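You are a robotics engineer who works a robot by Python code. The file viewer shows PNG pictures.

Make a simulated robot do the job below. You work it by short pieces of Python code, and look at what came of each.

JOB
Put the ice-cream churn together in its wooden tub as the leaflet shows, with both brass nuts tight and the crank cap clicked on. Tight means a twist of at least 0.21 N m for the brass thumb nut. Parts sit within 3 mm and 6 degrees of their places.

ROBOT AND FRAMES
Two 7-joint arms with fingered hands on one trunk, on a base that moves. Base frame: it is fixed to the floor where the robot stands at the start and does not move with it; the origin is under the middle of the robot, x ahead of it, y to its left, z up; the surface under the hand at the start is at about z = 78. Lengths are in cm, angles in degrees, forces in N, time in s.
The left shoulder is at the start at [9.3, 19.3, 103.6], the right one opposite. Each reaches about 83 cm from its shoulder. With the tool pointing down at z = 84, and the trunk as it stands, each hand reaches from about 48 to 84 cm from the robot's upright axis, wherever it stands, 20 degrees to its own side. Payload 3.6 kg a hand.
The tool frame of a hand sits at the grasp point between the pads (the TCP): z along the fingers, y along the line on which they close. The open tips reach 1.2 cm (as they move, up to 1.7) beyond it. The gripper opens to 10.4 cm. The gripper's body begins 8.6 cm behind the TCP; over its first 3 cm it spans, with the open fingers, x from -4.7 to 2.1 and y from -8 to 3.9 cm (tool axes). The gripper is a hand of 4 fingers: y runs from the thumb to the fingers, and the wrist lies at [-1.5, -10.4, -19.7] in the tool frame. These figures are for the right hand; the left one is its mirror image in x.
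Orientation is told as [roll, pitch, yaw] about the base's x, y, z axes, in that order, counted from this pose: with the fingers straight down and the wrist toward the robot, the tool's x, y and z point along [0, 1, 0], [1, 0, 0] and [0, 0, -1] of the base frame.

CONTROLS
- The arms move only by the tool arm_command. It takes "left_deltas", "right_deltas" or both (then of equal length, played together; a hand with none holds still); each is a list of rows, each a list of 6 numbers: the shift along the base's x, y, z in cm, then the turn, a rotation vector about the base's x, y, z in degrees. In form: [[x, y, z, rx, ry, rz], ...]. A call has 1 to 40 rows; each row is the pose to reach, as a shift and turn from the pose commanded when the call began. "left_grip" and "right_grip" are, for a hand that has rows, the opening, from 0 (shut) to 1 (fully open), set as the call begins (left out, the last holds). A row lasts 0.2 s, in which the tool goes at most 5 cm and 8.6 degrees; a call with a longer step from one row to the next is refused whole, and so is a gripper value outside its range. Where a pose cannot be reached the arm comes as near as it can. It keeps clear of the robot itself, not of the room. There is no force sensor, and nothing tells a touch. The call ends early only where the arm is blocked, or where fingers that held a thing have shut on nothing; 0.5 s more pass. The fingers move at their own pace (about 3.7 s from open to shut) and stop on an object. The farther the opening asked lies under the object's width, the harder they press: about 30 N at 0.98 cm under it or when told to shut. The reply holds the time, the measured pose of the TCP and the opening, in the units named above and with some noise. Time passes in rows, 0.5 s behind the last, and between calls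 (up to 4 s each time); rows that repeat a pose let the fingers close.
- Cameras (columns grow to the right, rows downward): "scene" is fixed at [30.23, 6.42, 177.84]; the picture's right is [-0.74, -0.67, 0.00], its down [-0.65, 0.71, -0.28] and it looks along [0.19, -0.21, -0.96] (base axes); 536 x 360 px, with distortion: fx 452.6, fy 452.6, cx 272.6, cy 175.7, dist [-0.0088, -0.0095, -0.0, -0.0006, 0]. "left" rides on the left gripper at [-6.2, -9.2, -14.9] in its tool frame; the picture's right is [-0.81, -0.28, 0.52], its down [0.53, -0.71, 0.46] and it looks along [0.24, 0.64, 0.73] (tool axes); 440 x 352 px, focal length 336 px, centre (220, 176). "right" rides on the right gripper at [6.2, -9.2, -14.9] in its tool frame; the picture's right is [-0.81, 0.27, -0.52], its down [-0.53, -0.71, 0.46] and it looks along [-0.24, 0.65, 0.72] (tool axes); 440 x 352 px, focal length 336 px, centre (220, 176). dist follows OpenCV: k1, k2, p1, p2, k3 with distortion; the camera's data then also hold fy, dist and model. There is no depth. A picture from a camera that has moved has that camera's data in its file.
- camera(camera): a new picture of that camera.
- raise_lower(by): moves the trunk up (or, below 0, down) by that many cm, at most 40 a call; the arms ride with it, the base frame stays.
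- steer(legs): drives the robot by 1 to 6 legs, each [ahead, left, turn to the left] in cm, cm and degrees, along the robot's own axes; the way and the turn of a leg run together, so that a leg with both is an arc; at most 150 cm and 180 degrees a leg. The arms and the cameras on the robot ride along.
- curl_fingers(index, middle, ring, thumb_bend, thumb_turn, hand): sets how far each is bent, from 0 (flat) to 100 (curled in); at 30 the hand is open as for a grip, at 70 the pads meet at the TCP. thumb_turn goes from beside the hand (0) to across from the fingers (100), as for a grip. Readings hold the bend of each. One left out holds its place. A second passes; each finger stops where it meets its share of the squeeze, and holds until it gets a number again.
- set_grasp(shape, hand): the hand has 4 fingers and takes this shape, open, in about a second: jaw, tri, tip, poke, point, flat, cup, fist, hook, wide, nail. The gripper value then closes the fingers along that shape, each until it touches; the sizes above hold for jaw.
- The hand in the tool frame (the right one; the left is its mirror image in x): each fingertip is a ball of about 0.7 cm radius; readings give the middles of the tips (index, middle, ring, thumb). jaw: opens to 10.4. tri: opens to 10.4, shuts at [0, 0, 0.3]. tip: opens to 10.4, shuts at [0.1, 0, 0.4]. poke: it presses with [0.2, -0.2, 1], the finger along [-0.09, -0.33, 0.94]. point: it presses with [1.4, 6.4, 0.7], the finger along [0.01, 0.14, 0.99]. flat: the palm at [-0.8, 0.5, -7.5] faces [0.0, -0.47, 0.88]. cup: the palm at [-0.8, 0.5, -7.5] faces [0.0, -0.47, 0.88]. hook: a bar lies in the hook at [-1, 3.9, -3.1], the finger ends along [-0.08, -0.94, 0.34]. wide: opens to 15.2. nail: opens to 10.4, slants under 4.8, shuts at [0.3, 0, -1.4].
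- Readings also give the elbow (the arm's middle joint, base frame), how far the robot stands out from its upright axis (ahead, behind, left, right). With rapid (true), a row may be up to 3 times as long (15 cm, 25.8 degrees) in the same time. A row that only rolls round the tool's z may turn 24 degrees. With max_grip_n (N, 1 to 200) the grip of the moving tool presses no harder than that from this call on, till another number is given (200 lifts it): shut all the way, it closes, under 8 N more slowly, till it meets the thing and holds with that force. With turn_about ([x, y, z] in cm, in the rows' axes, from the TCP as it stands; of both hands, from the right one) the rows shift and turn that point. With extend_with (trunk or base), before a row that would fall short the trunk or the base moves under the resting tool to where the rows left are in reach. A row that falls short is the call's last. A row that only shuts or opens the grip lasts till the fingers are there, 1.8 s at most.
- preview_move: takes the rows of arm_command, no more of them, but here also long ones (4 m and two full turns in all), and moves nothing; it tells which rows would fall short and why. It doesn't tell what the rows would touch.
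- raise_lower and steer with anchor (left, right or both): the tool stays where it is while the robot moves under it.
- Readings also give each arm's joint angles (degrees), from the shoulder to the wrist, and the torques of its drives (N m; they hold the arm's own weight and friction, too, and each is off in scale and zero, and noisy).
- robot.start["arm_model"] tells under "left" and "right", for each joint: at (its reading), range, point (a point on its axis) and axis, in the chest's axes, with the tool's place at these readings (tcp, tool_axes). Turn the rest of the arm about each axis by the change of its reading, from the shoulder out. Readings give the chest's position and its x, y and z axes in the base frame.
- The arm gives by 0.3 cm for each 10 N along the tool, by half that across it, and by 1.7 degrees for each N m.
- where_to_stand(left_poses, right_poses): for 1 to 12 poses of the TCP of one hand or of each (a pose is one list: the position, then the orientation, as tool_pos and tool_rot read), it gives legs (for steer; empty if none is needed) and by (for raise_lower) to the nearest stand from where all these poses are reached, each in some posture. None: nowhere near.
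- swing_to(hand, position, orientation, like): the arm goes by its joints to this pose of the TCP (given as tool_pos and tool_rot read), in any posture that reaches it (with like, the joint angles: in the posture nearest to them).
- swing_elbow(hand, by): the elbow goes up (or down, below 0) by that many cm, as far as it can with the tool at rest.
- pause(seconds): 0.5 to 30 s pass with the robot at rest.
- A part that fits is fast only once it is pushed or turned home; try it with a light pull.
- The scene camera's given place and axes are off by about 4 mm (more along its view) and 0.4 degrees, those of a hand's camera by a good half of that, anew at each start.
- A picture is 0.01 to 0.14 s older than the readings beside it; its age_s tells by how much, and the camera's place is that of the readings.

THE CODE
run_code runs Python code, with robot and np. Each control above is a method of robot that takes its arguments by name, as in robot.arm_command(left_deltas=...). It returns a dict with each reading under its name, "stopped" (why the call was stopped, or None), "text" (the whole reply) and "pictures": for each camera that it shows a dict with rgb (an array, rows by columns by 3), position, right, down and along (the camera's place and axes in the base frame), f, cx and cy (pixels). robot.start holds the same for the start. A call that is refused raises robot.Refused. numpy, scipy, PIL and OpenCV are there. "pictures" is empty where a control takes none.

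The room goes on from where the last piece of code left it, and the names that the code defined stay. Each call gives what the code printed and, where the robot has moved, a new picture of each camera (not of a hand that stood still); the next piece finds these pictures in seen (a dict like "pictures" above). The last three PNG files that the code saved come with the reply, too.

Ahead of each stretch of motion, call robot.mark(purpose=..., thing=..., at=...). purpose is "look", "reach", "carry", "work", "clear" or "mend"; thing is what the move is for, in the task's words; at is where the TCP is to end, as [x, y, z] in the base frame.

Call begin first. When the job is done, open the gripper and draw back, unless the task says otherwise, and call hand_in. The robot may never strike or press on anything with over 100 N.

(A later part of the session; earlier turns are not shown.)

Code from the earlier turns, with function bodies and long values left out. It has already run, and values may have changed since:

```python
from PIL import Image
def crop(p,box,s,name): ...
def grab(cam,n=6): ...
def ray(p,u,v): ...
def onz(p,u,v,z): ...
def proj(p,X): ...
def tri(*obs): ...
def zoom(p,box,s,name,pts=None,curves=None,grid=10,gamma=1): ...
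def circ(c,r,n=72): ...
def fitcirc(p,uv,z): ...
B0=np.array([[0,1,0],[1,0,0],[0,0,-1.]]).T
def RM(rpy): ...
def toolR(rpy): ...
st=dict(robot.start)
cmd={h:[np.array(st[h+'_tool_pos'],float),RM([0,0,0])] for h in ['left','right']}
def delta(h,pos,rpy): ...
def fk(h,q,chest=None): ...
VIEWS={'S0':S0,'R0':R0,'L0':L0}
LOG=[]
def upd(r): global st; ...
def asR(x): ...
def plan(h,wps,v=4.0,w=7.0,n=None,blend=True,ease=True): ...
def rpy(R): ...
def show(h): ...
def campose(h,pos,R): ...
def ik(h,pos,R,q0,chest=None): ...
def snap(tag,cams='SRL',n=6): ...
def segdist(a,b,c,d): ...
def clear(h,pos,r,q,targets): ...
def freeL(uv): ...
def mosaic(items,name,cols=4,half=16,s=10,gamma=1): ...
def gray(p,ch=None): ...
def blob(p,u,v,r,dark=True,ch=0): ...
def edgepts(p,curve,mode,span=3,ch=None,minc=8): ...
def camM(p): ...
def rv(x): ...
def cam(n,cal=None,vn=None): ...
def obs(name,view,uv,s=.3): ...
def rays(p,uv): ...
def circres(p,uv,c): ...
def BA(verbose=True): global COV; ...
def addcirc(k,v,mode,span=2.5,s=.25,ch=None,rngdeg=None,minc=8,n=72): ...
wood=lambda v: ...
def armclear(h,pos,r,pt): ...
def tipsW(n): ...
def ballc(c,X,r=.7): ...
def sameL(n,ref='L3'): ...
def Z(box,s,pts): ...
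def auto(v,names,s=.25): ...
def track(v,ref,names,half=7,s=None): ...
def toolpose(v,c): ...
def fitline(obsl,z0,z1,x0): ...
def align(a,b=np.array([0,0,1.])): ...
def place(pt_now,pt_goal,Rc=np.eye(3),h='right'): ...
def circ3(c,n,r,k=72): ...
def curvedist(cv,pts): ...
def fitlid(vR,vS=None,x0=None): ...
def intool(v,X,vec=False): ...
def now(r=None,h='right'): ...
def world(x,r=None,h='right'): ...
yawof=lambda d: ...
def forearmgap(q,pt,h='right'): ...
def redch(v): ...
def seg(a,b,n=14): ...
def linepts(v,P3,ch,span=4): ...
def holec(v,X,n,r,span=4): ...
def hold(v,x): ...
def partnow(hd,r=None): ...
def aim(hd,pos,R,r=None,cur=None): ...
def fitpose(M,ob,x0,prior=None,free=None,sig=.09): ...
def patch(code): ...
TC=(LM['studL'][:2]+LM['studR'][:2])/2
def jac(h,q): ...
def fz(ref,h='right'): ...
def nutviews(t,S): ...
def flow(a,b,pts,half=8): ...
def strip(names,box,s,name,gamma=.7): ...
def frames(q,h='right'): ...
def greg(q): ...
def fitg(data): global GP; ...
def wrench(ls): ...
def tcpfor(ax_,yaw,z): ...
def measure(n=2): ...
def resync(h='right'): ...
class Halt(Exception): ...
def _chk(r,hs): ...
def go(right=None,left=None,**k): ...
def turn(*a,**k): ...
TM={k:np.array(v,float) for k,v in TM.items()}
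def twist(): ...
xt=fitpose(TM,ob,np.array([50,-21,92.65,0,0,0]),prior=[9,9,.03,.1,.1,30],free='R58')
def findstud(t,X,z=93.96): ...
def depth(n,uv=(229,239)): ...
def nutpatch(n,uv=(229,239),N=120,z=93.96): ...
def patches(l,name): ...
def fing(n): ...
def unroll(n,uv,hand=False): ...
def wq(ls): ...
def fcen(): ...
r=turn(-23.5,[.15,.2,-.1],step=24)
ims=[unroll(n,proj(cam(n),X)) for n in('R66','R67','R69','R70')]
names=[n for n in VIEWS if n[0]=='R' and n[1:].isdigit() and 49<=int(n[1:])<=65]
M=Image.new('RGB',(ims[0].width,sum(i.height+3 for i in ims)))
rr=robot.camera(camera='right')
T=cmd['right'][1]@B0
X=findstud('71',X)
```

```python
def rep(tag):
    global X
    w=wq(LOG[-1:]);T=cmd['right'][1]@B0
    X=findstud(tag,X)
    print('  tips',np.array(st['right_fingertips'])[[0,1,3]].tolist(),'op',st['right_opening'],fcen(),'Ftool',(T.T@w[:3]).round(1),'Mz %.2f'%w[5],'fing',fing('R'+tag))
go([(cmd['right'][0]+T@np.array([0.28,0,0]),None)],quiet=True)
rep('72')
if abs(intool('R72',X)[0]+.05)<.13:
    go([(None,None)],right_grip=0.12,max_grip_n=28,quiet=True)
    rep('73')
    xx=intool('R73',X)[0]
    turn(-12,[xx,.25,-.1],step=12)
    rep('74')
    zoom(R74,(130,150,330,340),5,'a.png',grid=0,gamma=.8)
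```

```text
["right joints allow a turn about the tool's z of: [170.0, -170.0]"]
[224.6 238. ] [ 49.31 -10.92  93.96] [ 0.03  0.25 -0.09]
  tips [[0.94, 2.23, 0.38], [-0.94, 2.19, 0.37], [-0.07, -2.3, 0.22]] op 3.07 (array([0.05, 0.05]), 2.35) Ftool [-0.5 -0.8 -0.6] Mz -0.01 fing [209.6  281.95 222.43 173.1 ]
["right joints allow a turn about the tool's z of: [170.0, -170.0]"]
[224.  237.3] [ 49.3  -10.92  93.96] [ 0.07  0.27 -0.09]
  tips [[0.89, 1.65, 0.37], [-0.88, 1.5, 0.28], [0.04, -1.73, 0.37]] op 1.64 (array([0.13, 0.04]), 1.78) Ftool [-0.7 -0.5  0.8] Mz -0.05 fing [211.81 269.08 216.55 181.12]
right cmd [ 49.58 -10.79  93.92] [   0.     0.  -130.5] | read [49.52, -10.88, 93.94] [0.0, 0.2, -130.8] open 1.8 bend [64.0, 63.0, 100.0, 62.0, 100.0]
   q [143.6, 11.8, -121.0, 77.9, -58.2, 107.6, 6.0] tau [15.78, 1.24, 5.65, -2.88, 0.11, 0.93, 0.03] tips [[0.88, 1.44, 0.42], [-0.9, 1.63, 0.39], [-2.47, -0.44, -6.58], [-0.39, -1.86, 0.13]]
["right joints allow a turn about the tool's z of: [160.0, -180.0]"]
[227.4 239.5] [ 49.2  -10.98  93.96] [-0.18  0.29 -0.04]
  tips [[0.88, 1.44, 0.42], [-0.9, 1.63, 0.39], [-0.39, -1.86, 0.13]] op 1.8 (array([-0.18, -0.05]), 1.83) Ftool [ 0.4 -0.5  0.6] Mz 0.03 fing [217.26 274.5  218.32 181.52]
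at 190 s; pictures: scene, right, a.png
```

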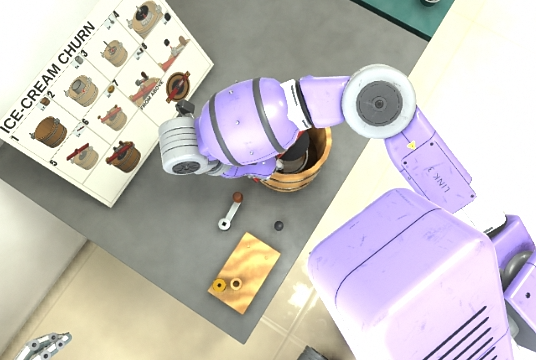

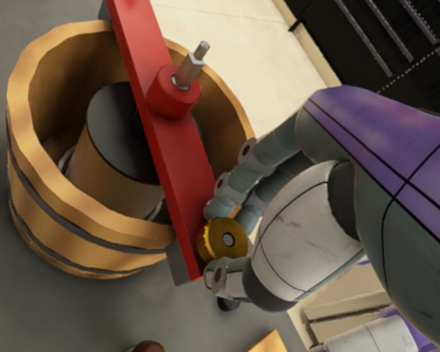

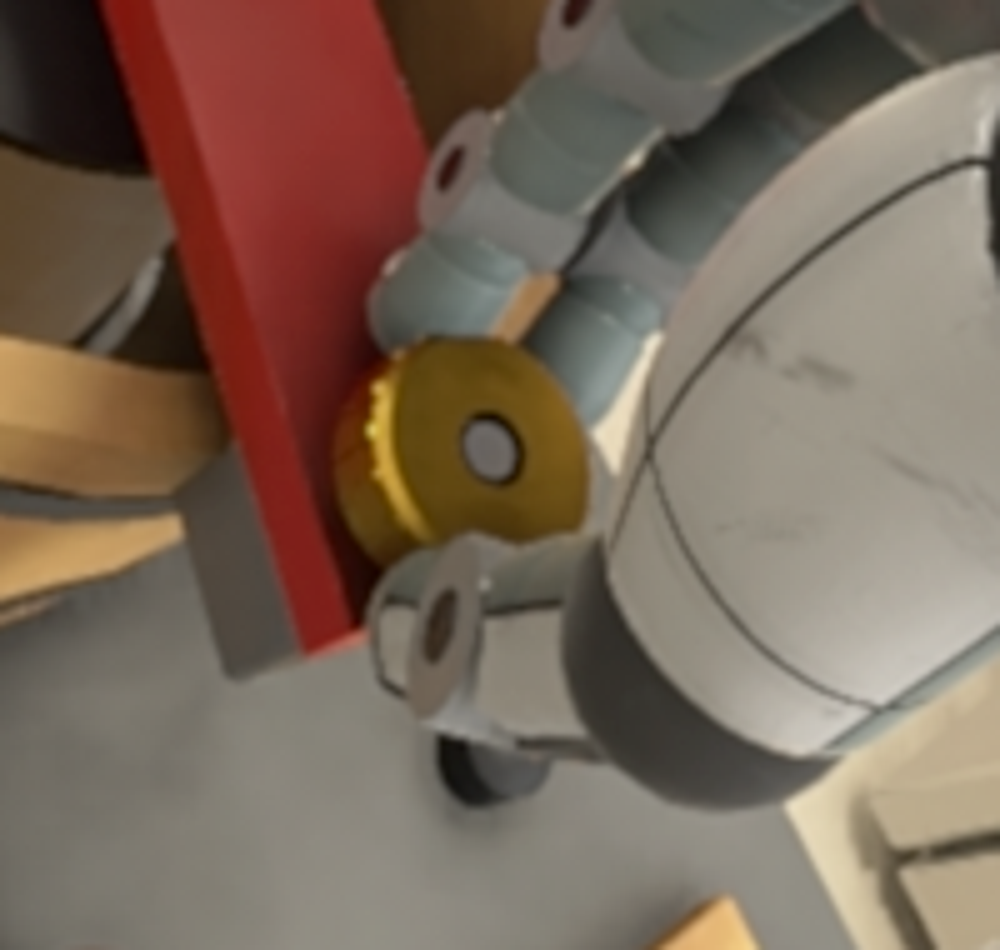

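```python
turn(-12,[-.15,.25,-.1],step=12)
rep('75')
zoom(R75,(130,150,330,340),5,'a.png',grid=0,gamma=.8)
```

```text
right cmd [ 49.6  -10.85  93.92] [   0.     0.  -142.5] | read [49.57, -10.92, 93.97] [0.0, 0.0, -142.3] open 1.76 bend [65.0, 63.0, 100.0, 62.0, 100.0]
   q [142.3, 12.2, -121.0, 73.6, -53.4, 108.3, 13.7] tau [16.02, -0.21, 5.27, -2.97, 0.46, 0.89, 0.24] tips [[0.94, 1.39, 0.42], [-0.91, 1.74, 0.46], [-2.47, -0.44, -6.58], [-0.46, -1.83, 0.17]]
["right joints allow a turn about the tool's z of: [150.0, -190.0]"]
[228.4 240. ] [ 49.07 -10.88  93.96] [-0.28  0.34  0.03]
  tips [[0.94, 1.39, 0.42], [-0.91, 1.74, 0.46], [-0.46, -1.83, 0.17]] op 1.76 (array([-0.28,  0.01]), 1.84) Ftool [ 1.2 -0.8  0.4] Mz 0.29 fing [218.74 274.91 216.42 182.85]
at 191 s; pictures: scene, right, a.png
```

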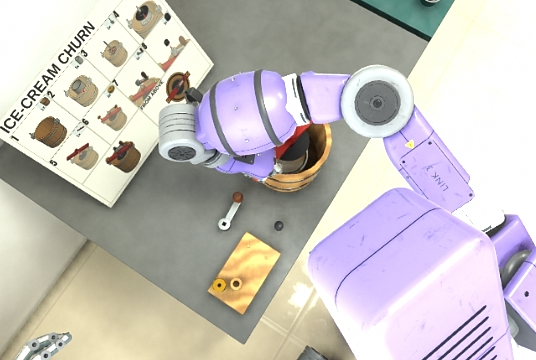

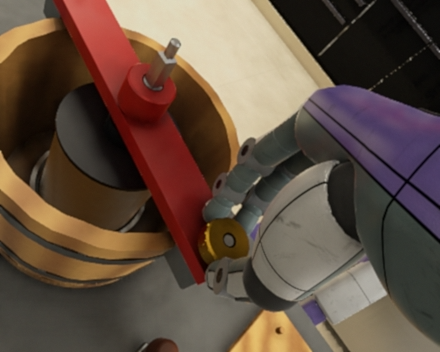

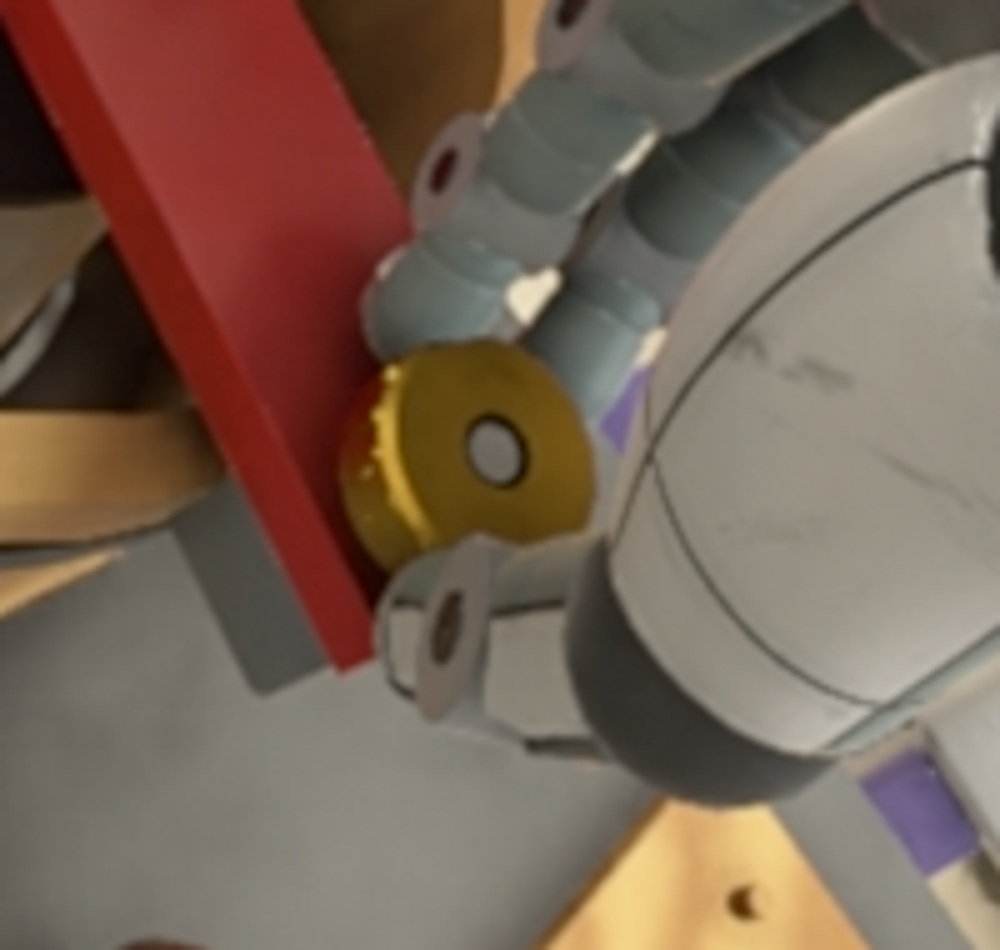

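```python
T=cmd['right'][1]@B0
turn(-12,[-.2,.25,-.1],step=12,shift=T@np.array([-.06,0,0]))
rep('76')
zoom(R76,(130,150,330,340),5,'a.png',grid=0,gamma=.8)
```

```text
right cmd [ 49.55 -10.87  93.92] [   0.     0.  -154.5] | read [49.63, -11.13, 93.91] [0.3, 0.1, -154.7] open 1.83 bend [67.0, 63.0, 100.0, 63.0, 97.0]
   q [142.3, 13.0, -122.5, 70.8, -47.5, 107.0, 22.0] tau [17.3, -1.91, 7.36, -2.47, 1.54, 0.13, -0.07] tips [[0.98, 1.16, 0.26], [-0.91, 1.74, 0.46], [-2.47, -0.44, -6.58], [0.94, -1.36, 0.21]]
["right joints allow a turn about the tool's z of: [140.0, -200.0]"]
[231.5 244.8] [ 49.23 -10.75  93.96] [-0.52  0.14 -0.03]
  tips [[0.98, 1.16, 0.26], [-0.91, 1.74, 0.46], [0.94, -1.36, 0.21]] op 1.83 (array([-0.43, -0.08]), 1.88) Ftool [6.6 1.5 2.3] Mz 0.16 fing [202.16 255.92 218.25 186.33]
at 192 s; pictures: scene, right, a.png
```

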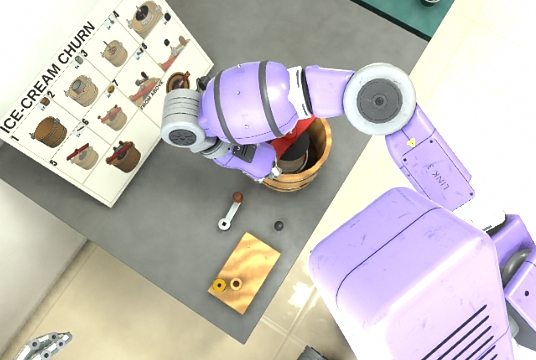

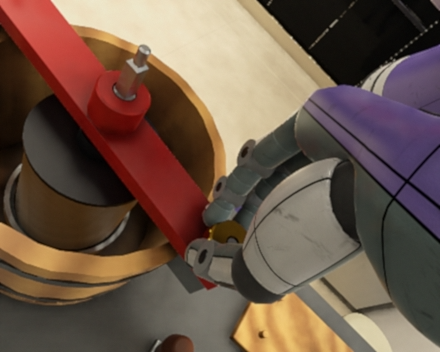

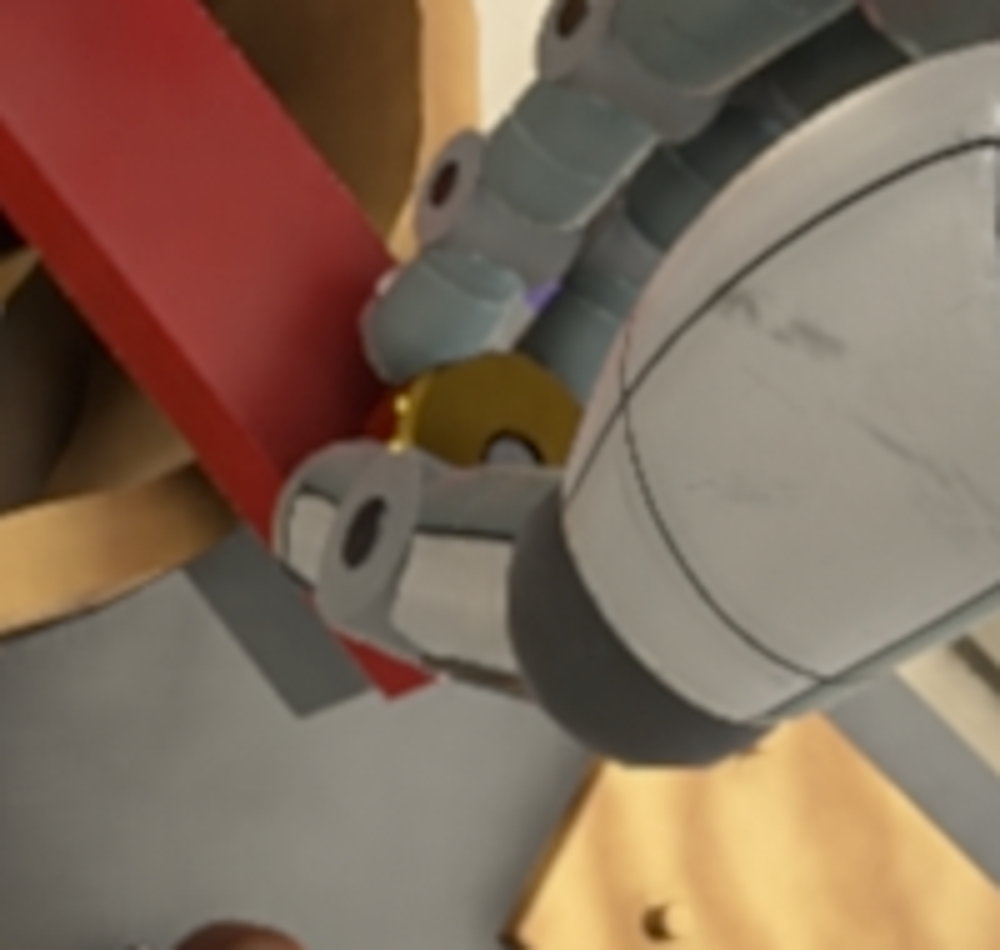

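```python
robot.mark(purpose='clear',thing='brass nut',at=[49.5,-10.8,96.5])
go([(None,None)],right_grip=0.40,quiet=True)
X=findstud('77',[49.15,-10.9]);print(depth('R77',proj(cam('R77'),X)))
for i,l in enumerate(LOG[:56]):
    if i>34 and 'right_fingertips' in l:
        w=wq([l])
        print(i,l['clock'],np.round(l['right_tool_pos'],2),l['right_tool_rot'],np.round(l['right_cmd'][0],2) if 'right_cmd' in l else '', 'op',l['right_opening'],l['right_joint angles'],l['right_elbow'],'F',w[:3].round(1),'Mz',round(w[5],2))
```

```text
["right joints allow a turn about the tool's z of: [140.0, -200.0]"]
[226.6 238.9] [ 49.13 -10.85  93.96] [-0.15  0.34  0.02]
(0.061, -0.005)
35 73.1 [ 50.99 -23.42  97.41] [2.2, 4.2, 20.3] [ 50.95 -23.65  97.41] op 1.92 [119.4, 68.5, -73.9, 115.1, -98.2, 72.5, -152.1] [22.0, -47.46, 111.04] F [-0.3 -0.5 -1.8] Mz -0.01
36 75.6 [ 50.99 -23.63  94.32] [2.0, 3.9, 20.5] [ 50.95 -23.7   94.21] op 1.99 [114.2, 69.5, -75.3, 116.2, -102.3, 67.6, -151.6] [21.47, -47.59, 110.68] F [ 2.5  1.  -1.6] Mz -0.0
37 76.2 [ 50.99 -23.65  94.37] [2.2, 4.1, 20.5] [ 50.95 -23.7   94.31] op 2.25 [114.2, 69.5, -75.3, 116.1, -102.2, 67.8, -151.7] [21.47, -47.59, 110.68] F [ 1.4  0.7 -1.2] Mz -0.02
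38 80.3 [39.9   1.47 84.47] [0.3, 0.0, -5.0] [39.9   1.24 84.54] op 4.29 [119.4, 18.2, -103.9, 131.1, -133.6, 98.9, -60.6] [38.41, -26.3, 109.55] F [ 0.1 -0.3  0.2] Mz 0.01
39 82.3 [39.58  1.26 80.32] [-0.3, 0.2, 21.2] [39.78  1.16 80.38] op 3.62 [118.6, 26.2, -113.0, 132.4, -147.1, 76.6, -82.0] [37.07, -30.89, 108.68] F [-0.8  0.5  1. ] Mz 0.02
40 83.8 [39.61  1.26 80.31] [-0.3, 0.0, 21.7] [39.78  1.16 80.38] op 1.85 [118.7, 26.4, -113.1, 132.4, -147.2, 76.2, -82.4] [37.07, -30.89, 108.68] F [ 0.2  0.5 -1.5] Mz 0.01
41 87.1 [ 49.32 -13.72  96.34] [0.0, -0.1, 42.8] [ 49.37 -13.86  96.4 ] op 1.79 [138.6, 60.5, -101.8, 120.1, -93.3, 53.0, -160.1] [25.2, -45.01, 116.33] F [ 1.4  1.4 -1.9] Mz -0.07
42 88.9 [ 49.02 -13.75  94.97] [0.0, -0.1, 42.8] [ 49.2  -13.89  94.9 ] op 1.79 [137.0, 60.8, -102.4, 120.9, -95.8, 51.8, -159.0] [25.23, -45.13, 115.66] F [-1.1  0.2  0.2] Mz -0.01
43 89.7 [ 49.04 -13.51  94.44] [0.0, -0.2, 42.8] [ 49.22 -13.89  94.4 ] op 1.78 [136.5, 60.9, -102.6, 121.0, -96.3, 51.4, -158.9] [25.17, -45.14, 115.55] F [-2.4  2.   2.2] Mz 0.02
44 90.1 [ 49.01 -13.7   94.46] [-0.1, -0.3, 42.7] [ 49.22 -13.89  94.15] op 1.77 [136.3, 61.0, -102.5, 121.0, -96.5, 51.2, -158.9] [25.37, -45.28, 115.55] F [-3.5  2.5  6.9] Mz -0.02
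45 93.9 [ 49.06 -14.26  94.32] [0.4, -0.3, 143.4]  op 1.69 [143.1, 31.7, -123.0, 76.4, -31.2, 88.2, 67.5] [34.36, -33.39, 120.53] F [-7.8 -0.3  4.6] Mz 0.07
46 95.6 [ 48.84 -13.8   94.26] [0.3, -0.4, 68.4]  op 1.65 [149.6, 55.6, -121.7, 110.2, -60.5, 43.1, 151.5] [26.11, -43.47, 119.44] F [-7.6  2.5  3.5] Mz -0.03
47 96.2 [ 48.96 -13.79  94.2 ] [-0.1, -0.2, 68.0] [ 49.06 -13.94  94.25] op 1.98 [150.1, 55.7, -122.1, 110.9, -61.5, 42.7, 152.7] [26.03, -43.82, 119.35] F [-2.   1.6  1.5] Mz -0.09
48 100.2 [ 49.05 -13.71  94.28] [0.0, -0.1, 43.1]  op 4.41 [146.4, 59.2, -115.0, 121.1, -94.1, 45.4, -158.6] [25.05, -44.47, 117.95] F [ 0.5 -0.2 -0.5] Mz 0.03
49 102.1 [ 48.98 -13.76  94.09] [-0.1, 0.0, 42.9] [ 49.07 -13.84  94.22] op 1.82 [146.2, 59.2, -115.1, 121.1, -94.4, 45.3, -158.1] [25.03, -44.57, 118.28] F [-0.3  1.7 -1. ] Mz 0.02
50 105.0 [ 49.4  -14.13  93.97] [-0.1, -0.3, -137.3]  op 1.69 [143.8, 16.7, -122.0, 78.5, -57.2, 108.3, 8.5] [36.68, -25.88, 121.67] F [ 0.3 -2.8 -1.8] Mz -0.01
51 107.5 [ 48.88 -13.85  94.06] [0.2, -0.1, 68.0]  op 1.68 [151.4, 55.3, -123.8, 110.9, -60.3, 42.1, 152.0] [25.9, -43.37, 119.92] F [-3.5  0.  -5.2] Mz 0.02
52 108.9 [ 49.06 -13.82  94.08] [-0.2, -0.1, 68.1] [ 49.06 -13.94  94.1 ] op 4.35 [151.4, 55.3, -123.7, 110.7, -60.3, 42.1, 151.8] [25.92, -43.56, 120.08] F [ 0.3 -0.2  0.2] Mz -0.03
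53 112.9 [ 49.03 -13.74  94.19] [-0.1, -0.4, 43.3]  op 4.44 [146.8, 59.4, -115.9, 121.3, -94.3, 44.6, -158.6] [24.7, -44.71, 118.38] F [0.5 0.3 0. ] Mz -0.12
54 114.8 [ 48.98 -13.72  94.16] [0.0, 0.1, 43.1] [ 49.07 -13.84  94.12] op 2.11 [146.9, 59.1, -115.9, 121.0, -94.0, 45.0, -158.5] [24.84, -44.79, 118.35] F [ 0.1  1.5 -1.2] Mz -0.01
55 117.7 [ 49.35 -14.13  94.08] [0.1, -0.3, -137.4]  op 1.91 [142.7, 17.3, -119.9, 78.9, -58.7, 109.2, 9.8] [36.95, -26.34, 121.11] F [ 2.3 -2.9 -1.5] Mz 0.02
at 193 s; pictures: scene, right
```

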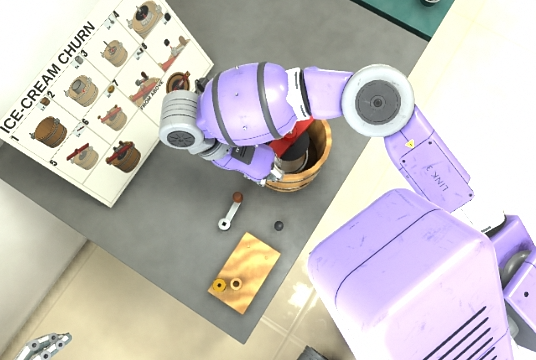

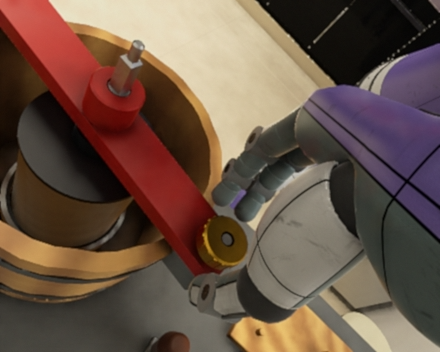

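```python
N2=np.array([40.89,10.26,80.5])
p0=cmd['right'][0]
tg=tcpfor(N2[:2],-12,83.3)
W=[(p0+[0,.2,2.8],[0,0,-140]),([43.5,3.5,95.5],[0,0,-65]),(tg+[0,0,4],[0,0,-20]),(tg,[0,0,-12])]
print(armclear('right',tcpfor(N2[:2],-12,80.38),[0,0,-12],[49.5,-21,97.8]))
go(W,w=8,preview=True)
go(W+[(tcpfor(N2[:2],-12,80.38),None)],w=8,preview=True)
q,e=ik('right',tcpfor(N2[:2],-12,80.38),[0,0,-12],[119.4,18.2,-103.9,131.1,-133.6,98.9,-60.6]);print(q,e,forearmgap(q,np.array([49.5,-21,97.8])),fk('right',q)[2][3])
```

```text
(np.float64(29.0), array([ 35.86,  -8.43, 120.76]), array([ 143.6 ,  -15.89, -127.46,  110.13, -111.3 ,   70.28,  -35.75]), np.float64(0.0))
23 rows: every row is in reach
24 rows: every row is in reach
[ 112.57   -0.53 -104.37  110.13 -133.91  101.61  -55.41] 0.0005191867066006831 8.85659512562156 [ 38.6  -16.09 105.79]
at 193 s; pictures: scene
```

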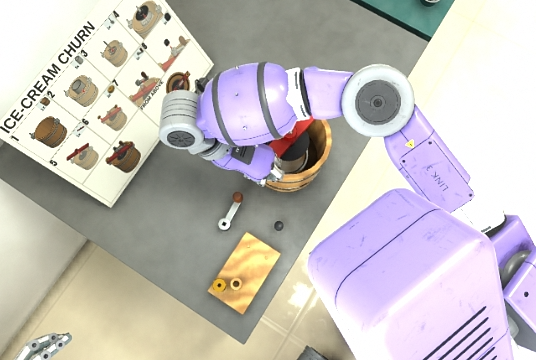

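```python
robot.mark(purpose='reach',thing='second brass nut',at=[40.7,10.3,80.4])
go(W,w=8)
snap('78')
zoom(R78,(110,110,310,310),5,'a.png',curves=[proj(cam('R78'),circ(N2,.4)),proj(cam('R78'),circ(N2-[0,0,.1],1.4))],grid=0,gamma=.8)
print(intool('R78',N2), forearmgap(np.array(st['right_joint angles']),np.array([49.5,-21,97.8])))
```

```text
right cmd [40.69 10.3  83.3 ] [  0.   0. -12.] | read [40.61, 10.15, 83.31] [0.0, 0.1, -12.4] open 4.12 bend [54.0, 54.0, 95.0, 54.0, 100.0]
   q [121.0, -1.6, -105.7, 111.9, -125.7, 98.7, -51.8] tau [12.64, 0.38, 6.83, -0.23, -0.55, 0.48, 0.08] tips [[0.96, 2.78, 0.36], [-0.89, 2.78, 0.37], [-2.51, -0.68, -5.6], [0.11, -2.92, 0.3]]
["right joints allow a turn about the tool's z of: [250.0, -90.0]"]
[0.14 0.22 2.78] 11.83662930023354
at 198 s; pictures: scene, right, a.png
```

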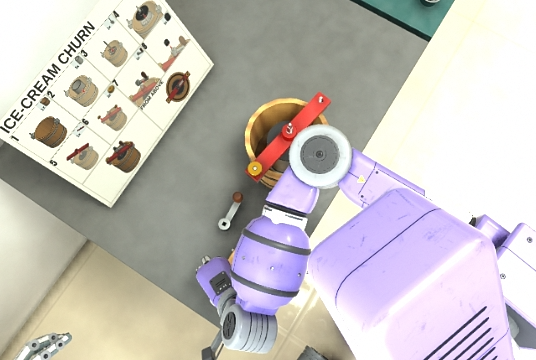

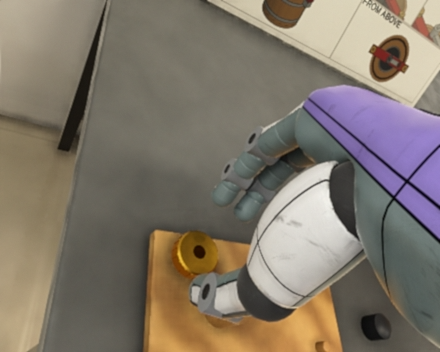

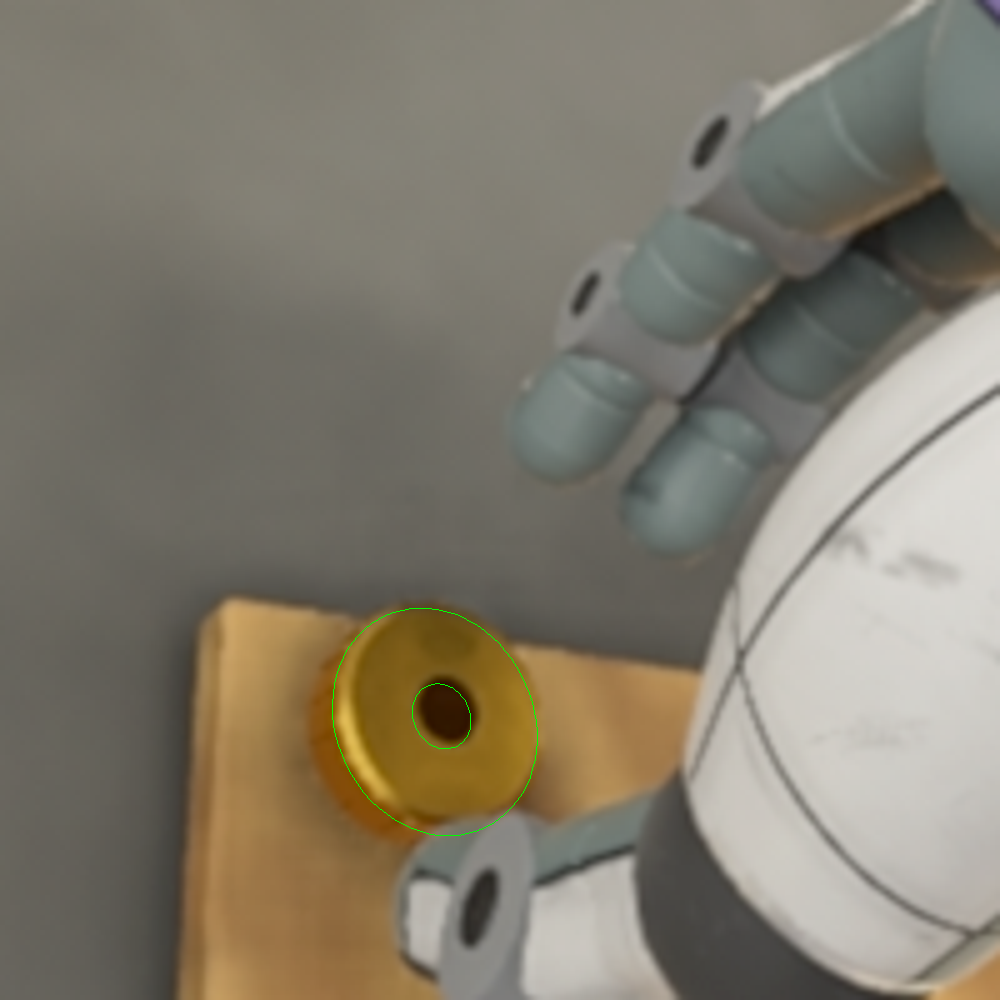

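```python
c=cam('R78');uv=blob(R78,*proj(c,N2),9,dark=True,ch=0);Xn=onz(c,*uv,80.5);d=intool('R78',Xn);print(uv,Xn,d)
T=cmd['right'][1]@B0
tg=cmd['right'][0]+T@np.array([d[0]-0.0,d[1]-.25,0]);tg[2]=80.38
go([(tg,None)],v=1.6,right_grip=0.36)
go([(None,None)],right_grip=0.0,max_grip_n=14)
snap('79')
c=cam('R79');uv=blob(R79,*proj(c,Xn),10,dark=True,ch=0);Xn=onz(c,*uv,80.5);d=intool('R79',Xn);print(uv,Xn,d,fcen());wrench(LOG[-1:])
zoom(R79,(130,150,330,340),5,'a.png',curves=[proj(c,circ(Xn,.4)),proj(c,circ(Xn-[0,0,.1],1.4))],grid=0,gamma=.8)
zoom(S78,(235,80,345,190),9,'b.png',grid=10,gamma=.9)
print(TM,xt)
```

```text
(198.89446159570642, 251.3591944245198) [40.99 10.21 80.5 ] [0.11 0.33 2.78]
right cmd [40.79 10.39 80.38] [  0.   0. -12.] | read [40.74, 10.37, 80.54] [0.0, 0.2, -12.5] open 3.72 bend [55.0, 56.0, 95.0, 56.0, 100.0]
   q [115.3, -1.7, -106.7, 109.4, -131.2, 99.1, -53.1] tau [12.43, 0.07, 6.58, 0.14, -0.58, 0.47, -0.02] tips [[0.88, 2.63, 0.42], [-0.91, 2.43, 0.39], [-2.51, -0.68, -5.6], [0.0, -2.64, 0.3]]
["right joints allow a turn about the tool's z of: [260.0, -90.0]"]
right cmd [40.79 10.39 80.38] [  0.   0. -12.] | read [40.73, 10.35, 80.55] [0.0, 0.2, -12.5] open 1.96 bend [63.0, 62.0, 98.0, 62.0, 100.0]
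   q [115.4, -1.7, -106.7, 109.5, -131.2, 99.1, -53.1] tau [13.03, -0.97, 6.57, 0.09, -0.52, 0.45, 0.02] tips [[0.91, 1.66, 0.44], [-0.84, 1.68, 0.43], [-2.6, -0.72, -6.08], [0.1, -1.96, 0.29]]
["right joints allow a turn about the tool's z of: [260.0, -90.0]"]
(225.99779077403693, 240.05631350750434) [40.89 10.22 80.5 ] [-0.11  0.22 -0.04] (array([ 0.02, -0.04]), 1.92)
on hand F,M [ 0.37 -0.08 -0.15  0.01 -0.01  0.02] +- [0.67 0.48 1.07 0.07 0.07 0.07]
{'cLF': array([ 1.59, 11.4 ,  0.  ]), 'cLN': array([-1.59, 11.4 ,  0.  ]), 'cRF': array([  1.59, -11.42,   0.  ]), 'cRN': array([ -1.59, -11.42,   0.  ]), 'sL': array([ 0.  , 10.02,  1.31]), 'sR': array([  0.  , -10.02,   1.31]), 'pin': array([0.  , 0.  , 5.15])} [ 49.69 -20.93  92.65   0.02   0.01   1.33]
at 201 s; pictures: scene, right, a.png, b.png
```

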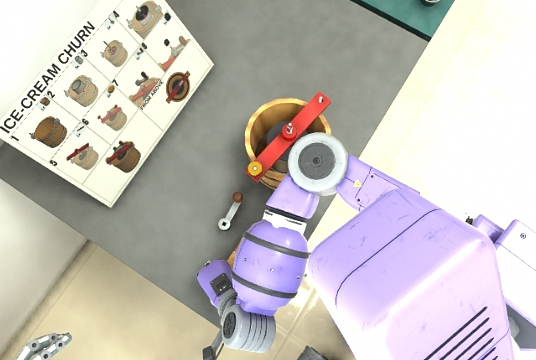

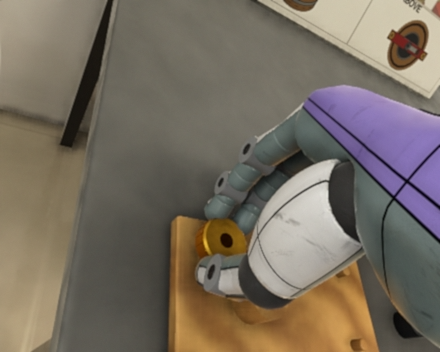

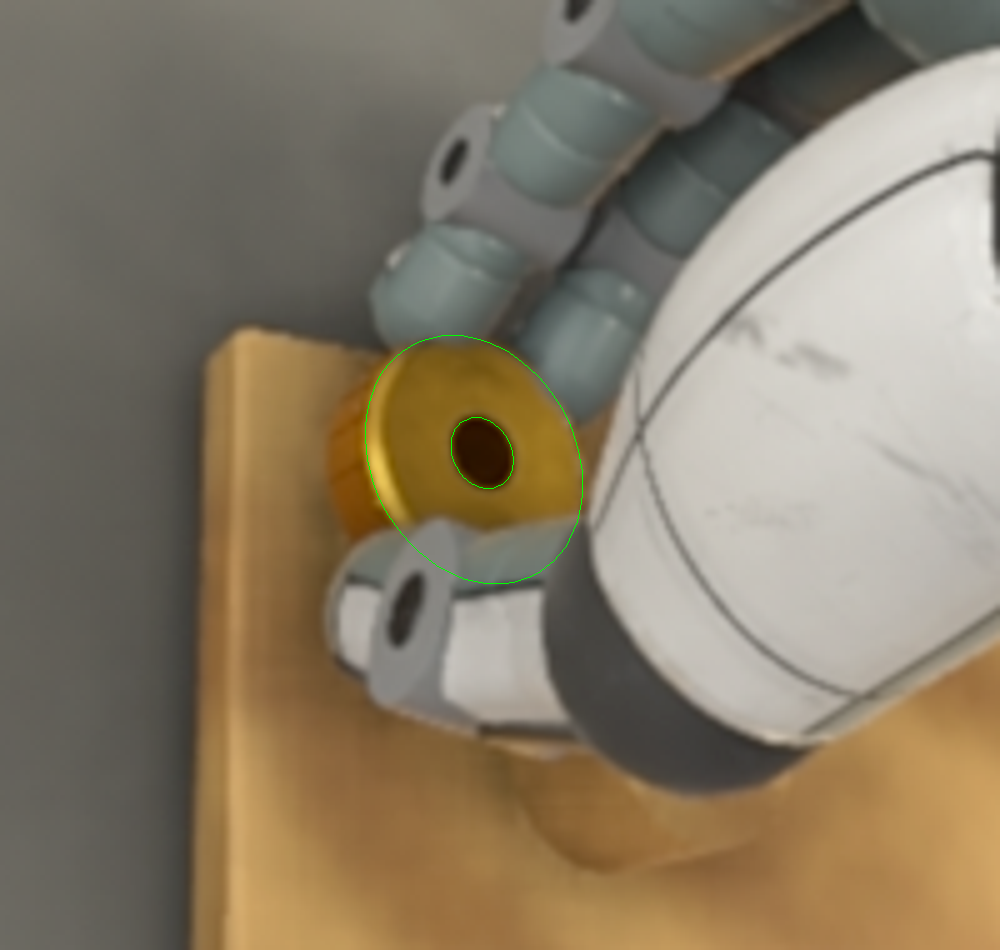

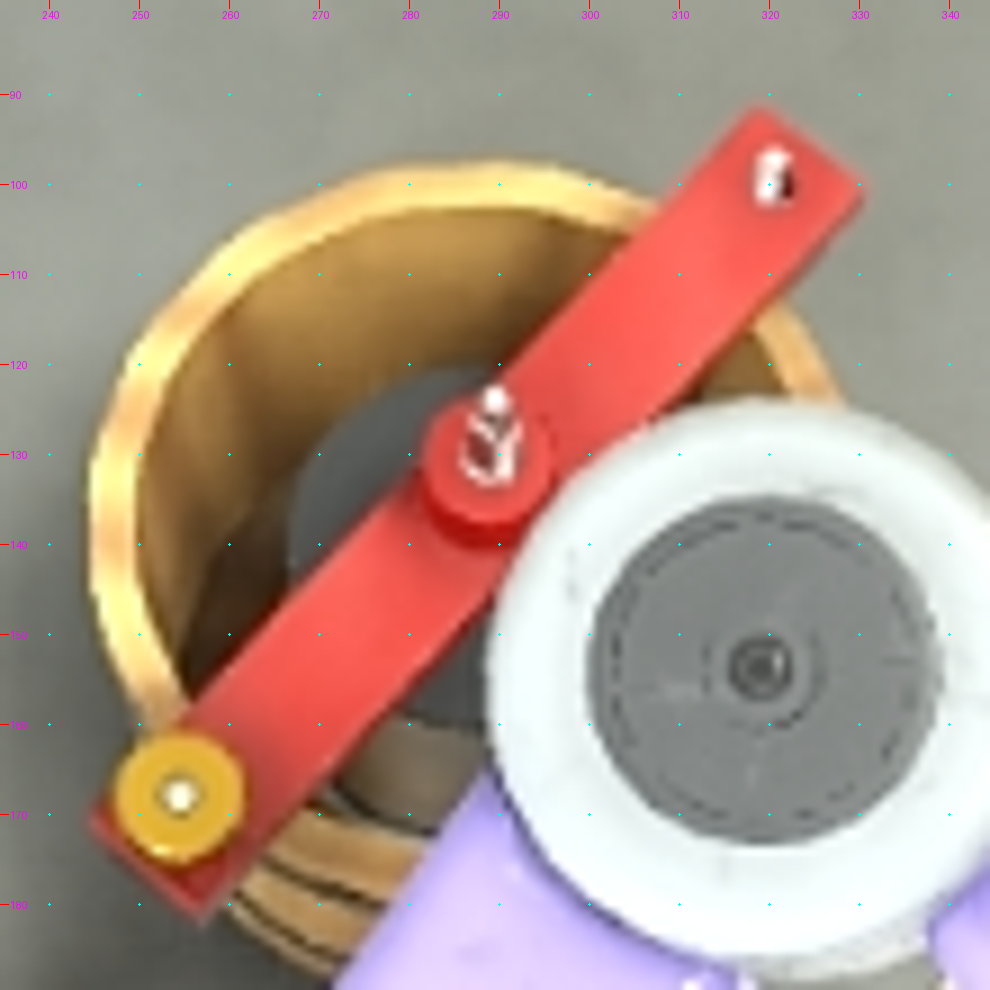

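```python
print(blob(S78,254.5,167.9,4,dark=False,ch=2),blob(S78,289.4,123.7,2.5,dark=False,ch=2))
ob=[('S1','sL',blob(S78,254.5,167.9,4,dark=False,ch=2),.2),('S1','pin',(289.4,123.7),.3),('S1','sR',(320.6,97.5),.3),('S1','cRF',(318.7,91.0),.5),('S1','cRN',(331.2,100.4),.5),('S1','cLF',(244.2,170.3),.5)]
xt=fitpose(TM,ob,xt,prior=[9,9,.03,.1,.1,30])
SR=xt[:3]+RM(xt[3:])@TM['sR'];SL=xt[:3]+RM(xt[3:])@TM['sL'];print(SR,SL,'tub moved',xt[:2]-TC[:2],np.linalg.norm(xt[:2]-TC[:2]))
p0=cmd['right'][0]
for yw in (10,15,20,25,30):
    W=[(p0+[0,0,3],None),([41.5,4,97],[0,0,-8]),([44,-10,101],[0,0,0]),([48,-26,100.5],[0,0,yw-3]),(tcpfor(SR[:2],yw,96.4),[0,0,yw]),(tcpfor(SR[:2],yw,94),[0,0,yw])]
    print(yw,end=' ');go(W,preview=True)
```

```text
(254.54036815796715, 167.95280737333968) (289.5830619728921, 123.97644749121056)
pose [ 49.77 -20.78  92.65   0.02   0.03   0.75   0.     0.     0.  ] +- [0.03 0.03 0.03 0.1  0.1  0.17] res [ 0.4 -0.5 -0.1  1.9  0.7 -0.3 -0.3 -0.1 -1.6 -0.2 -0.2 -1.2  0.   0.   0.   0.   0.   0.1  0.1  0.2 -0. ]
[ 49.9  -30.8   93.96] [ 49.64 -10.77  93.97] tub moved [-1.27  2.94] 3.2055868810476524
10 19 rows: every row is in reach
15 19 rows: every row is in reach
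20 19 rows: every row is in reach
25 19 rows: every row is in reach
30 19 rows: right hand would fall short: row 17, 18, 19 (row 17: joint 7 at its end (1 is at the shoulder); short by 1.7 cm and 1.0 degrees; another posture of the arm reaches the last pose; with extend_with the robot looks for a place from which the rows are in reach)
at 201 s; pictures: scene
```

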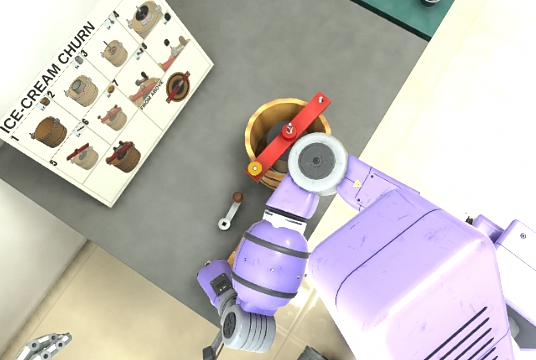

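```python
robot.mark(purpose='carry',thing='second brass nut',at=[49.7,-30.8,94.3])
yw=24
tg=np.r_[SR[:2]-[.2,0],98.3]
W=[(p0+[0,0,3.5],None),([41.5,6,96],[0,0,-8]),([44,-10,101.5],[0,0,2]),([48.5,-27,101.3],[0,0,yw-3]),(tg,[0,0,yw])]
go(W)
snap('80')
c=cam('R80')
zoom(R80,(130,150,330,340),5,'a.png',pts=proj(c,[SR,SR-[0,0,1.31]]),grid=10,gamma=.8)
print(intool('R80',SR),fcen())
```

```text
right cmd [ 49.7 -30.8  98.3] [ 0.  0. 24.] | read [49.39, -30.84, 98.17] [0.3, 0.1, 23.8] open 1.95 bend [63.0, 62.0, 100.0, 61.0, 100.0]
   q [129.0, 81.4, -85.8, 114.3, -90.5, 63.5, -169.2] tau [9.27, -1.0, 7.59, -1.09, -0.15, -0.69, 0.02] tips [[0.91, 1.66, 0.44], [-0.84, 1.68, 0.43], [-2.56, -0.4, -6.52], [0.0, -1.73, 0.32]]
["right joints allow a turn about the tool's z of: [310.0, 0.0]"]
[-0.19  0.45  4.2 ] (array([0.02, 0.08]), 1.81)
at 205 s; pictures: scene, right, a.png
```

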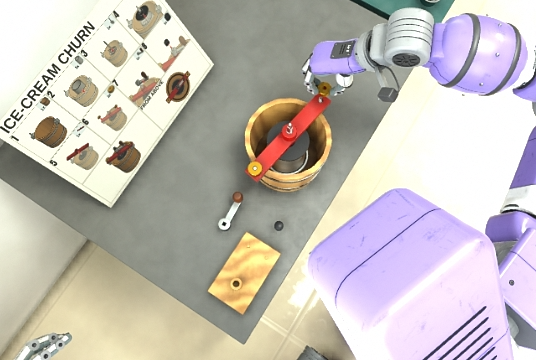

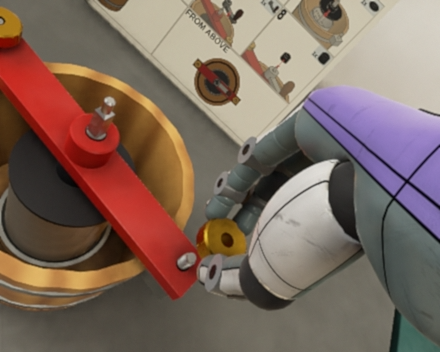

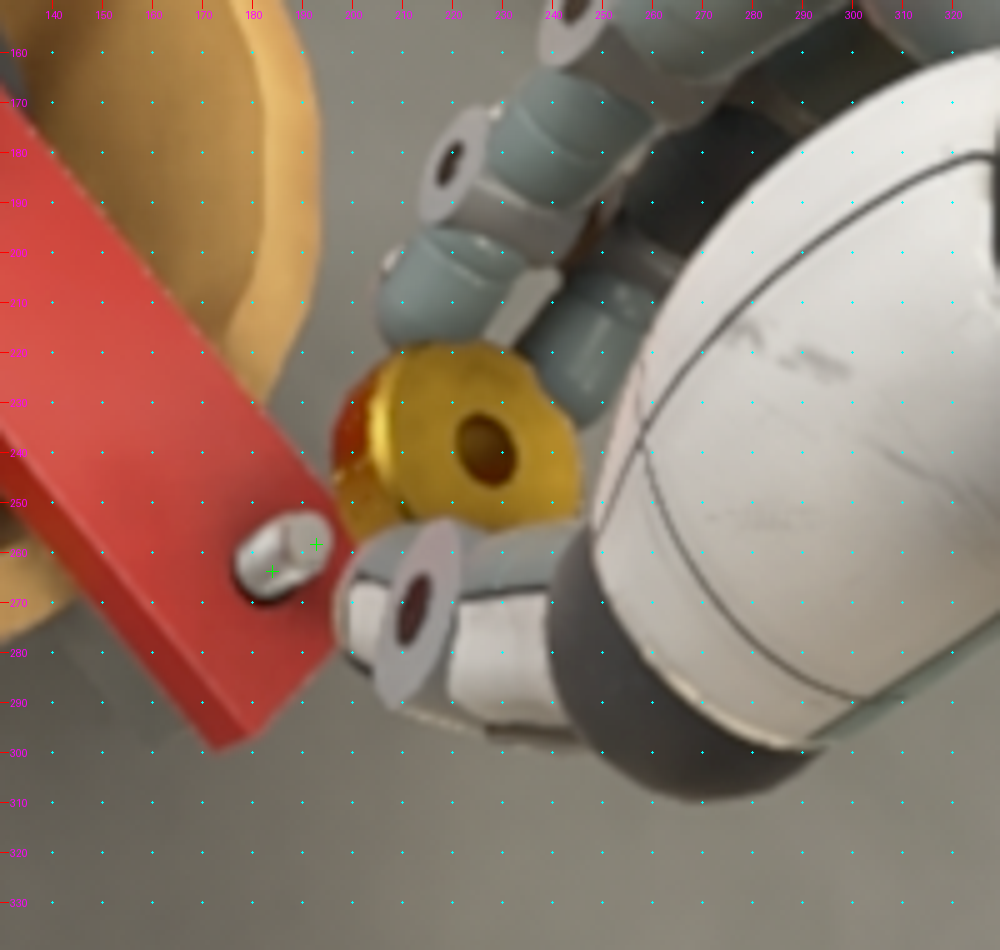

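```python
c=cam('R80');p,T=c['tool']
Xs=onz(c,191.0,256.8,93.96);uv=blob(R80,226.7,239.3,10,dark=True,ch=0);Xn=onz(c,*uv,p[2]+.04)
print(p,uv,'stud',Xs,intool('R80',Xs),'nut',Xn,intool('R80',Xn),'diff',Xs-Xn)
u,v=proj(cam('S1'),Xn);uvs=blob(S80,u,v,4.5,dark=True,ch=0);Xn2=onz(cam('S1'),*uvs,Xn[2]);print((u,v),uvs,Xn2,SR-Xn2)
zoom(S80,(300,65,350,115),18,'b.png',pts=[uvs,proj(cam('S1'),SR)],grid=0,gamma=.9)
u,v=proj(cam('L26'),SR).astype(int)
zoom(L80,(u-30,v-45,min(u+30,440),v+15),15,'c.png',pts=proj(cam('L26'),[SR,Xn]),grid=0,gamma=.9)
```

```text
[ 49.43 -30.83  98.17] (226.8097162503043, 239.57790823761994) stud [ 49.87 -30.65  93.96] [-0.04  0.48  4.2 ] nut [ 49.74 -30.86  98.21] [-0.15  0.27 -0.04] diff [ 0.14  0.21 -4.25]
(np.float64(324.0480528297052), np.float64(88.05337689013378)) (324.24817410505676, 87.48481594266963) [ 49.79 -30.97  98.21] [ 0.11  0.17 -4.25]
at 205 s; pictures: b.png, c.png
```

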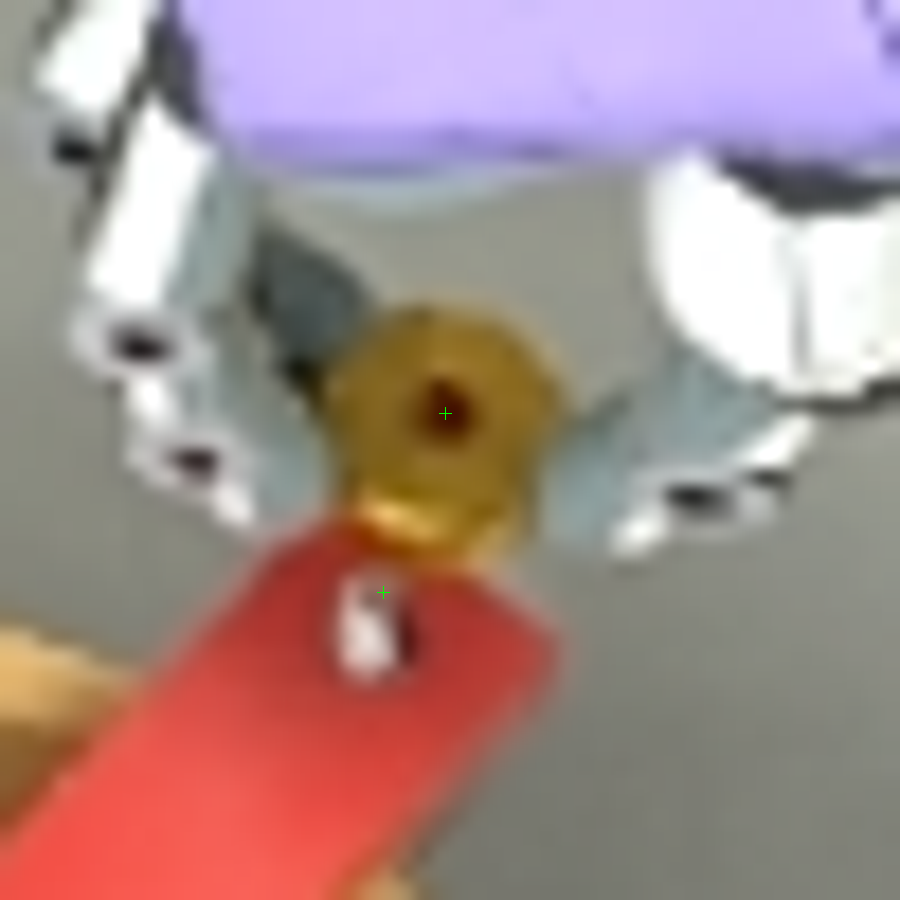

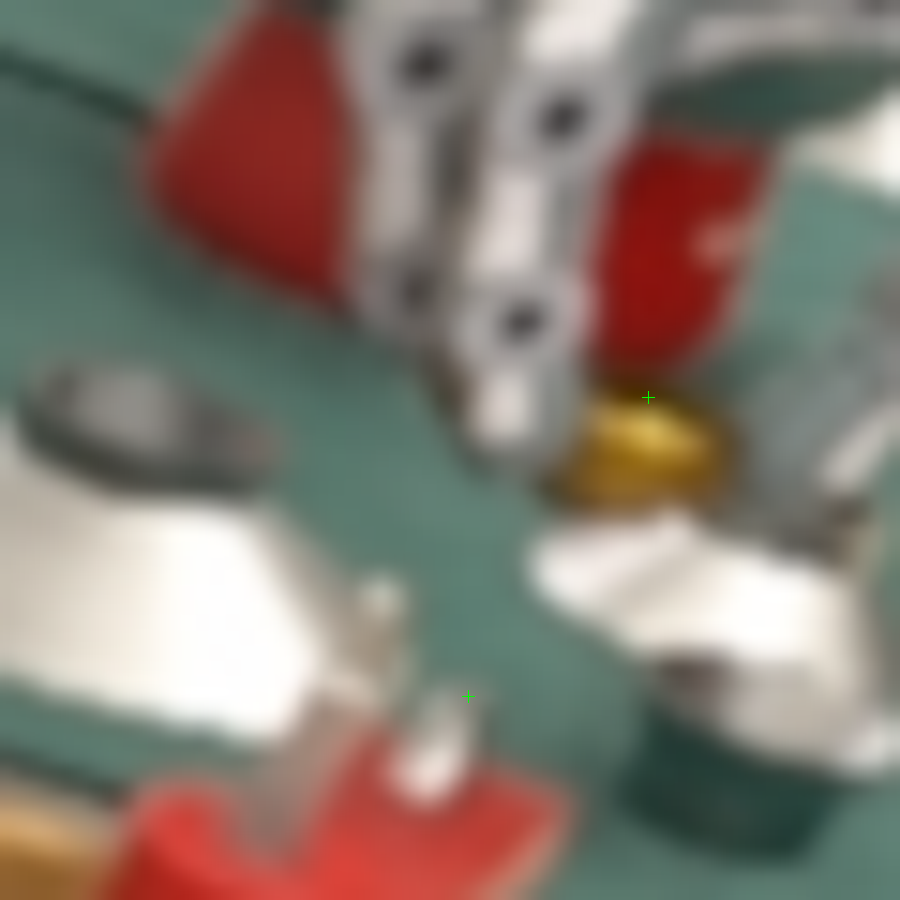

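```python
def nutoff(tag):
    snap(tag,'SR');c=cam('R'+tag);p,T=c['tool'];uv=blob(VIEWS['R'+tag],226.7,239.3,10,dark=True,ch=0);Xn=onz(c,*uv,p[2]+.04)
    u,v=proj(cam('S1'),Xn);uvs=blob(VIEWS['S'+tag],u,v,4.5,dark=True,ch=0);Xn2=onz(cam('S1'),*uvs,Xn[2])
    print('tcp',p,'nut in tool',intool('R'+tag,Xn),'off R',Xs-Xn,'off S',SR-Xn2,'F',wq(LOG[-1:]).round(2));return ((Xs-Xn)+(SR-Xn2))/2
go([(np.r_[cmd['right'][0][:2]+[.10,.18],95.6],None)],v=1.5)
d=nutoff('81')
if np.linalg.norm(d[:2])<.2:
    go([(np.r_[cmd['right'][0][:2]+d[:2],95.3],None),(np.r_[cmd['right'][0][:2]+d[:2],94.45],None)],v=.45)
    nutoff('82')
    zoom(R82,(150,170,290,310),6,'a.png',grid=0,gamma=.8)
    zoom(S82,(300,70,350,120),18,'b.png',pts=[proj(cam('S1'),SR+[0,0,.72])],grid=0,gamma=.9)
```

```text
right cmd [ 49.8  -30.62  95.6 ] [ 0.  0. 24.] | read [49.61, -30.56, 95.64] [0.1, 0.1, 23.6] open 1.95 bend [63.0, 62.0, 100.0, 61.0, 100.0]
   q [125.8, 81.6, -87.2, 115.2, -93.4, 59.6, -168.3] tau [8.98, -0.35, 8.17, -0.57, -0.06, -0.73, -0.01] tips [[0.91, 1.66, 0.44], [-0.84, 1.68, 0.43], [-2.56, -0.4, -6.52], [0.0, -1.73, 0.32]]
["right joints allow a turn about the tool's z of: [340.0, 0.0]"]
tcp [ 49.66 -30.56  95.65] nut in tool [-0.14  0.27 -0.04] off R [-0.09 -0.06 -1.73] off S [-0.07 -0.14 -1.73] F [ 0.23 -0.26 -0.82 -0.01  0.01 -0.05]
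right cmd [ 49.72 -30.72  94.45] [ 0.  0. 24.] | read [49.71, -30.62, 94.65] [0.1, 0.0, 23.6] open 2.0 bend [64.0, 62.0, 100.0, 61.0, 100.0]
   q [124.5, 81.9, -87.7, 115.4, -94.3, 57.9, -168.3] tau [7.96, 0.23, 7.26, -1.02, -0.14, -0.22, -0.05] tips [[0.84, 1.59, 0.4], [-0.84, 1.68, 0.43], [-2.48, -0.38, -6.54], [0.02, -1.83, 0.35]]
["right joints allow a turn about the tool's z of: [340.0, 0.0]"]
tcp [ 49.69 -30.62  94.69] nut in tool [-0.15  0.23 -0.04] off R [-0.09  0.02 -0.77] off S [ 0.01 -0.1  -0.77] F [ 1.17  1.    1.06 -0.01 -0.   -0.03]
at 206 s; pictures: scene, right, a.png, b.png
```

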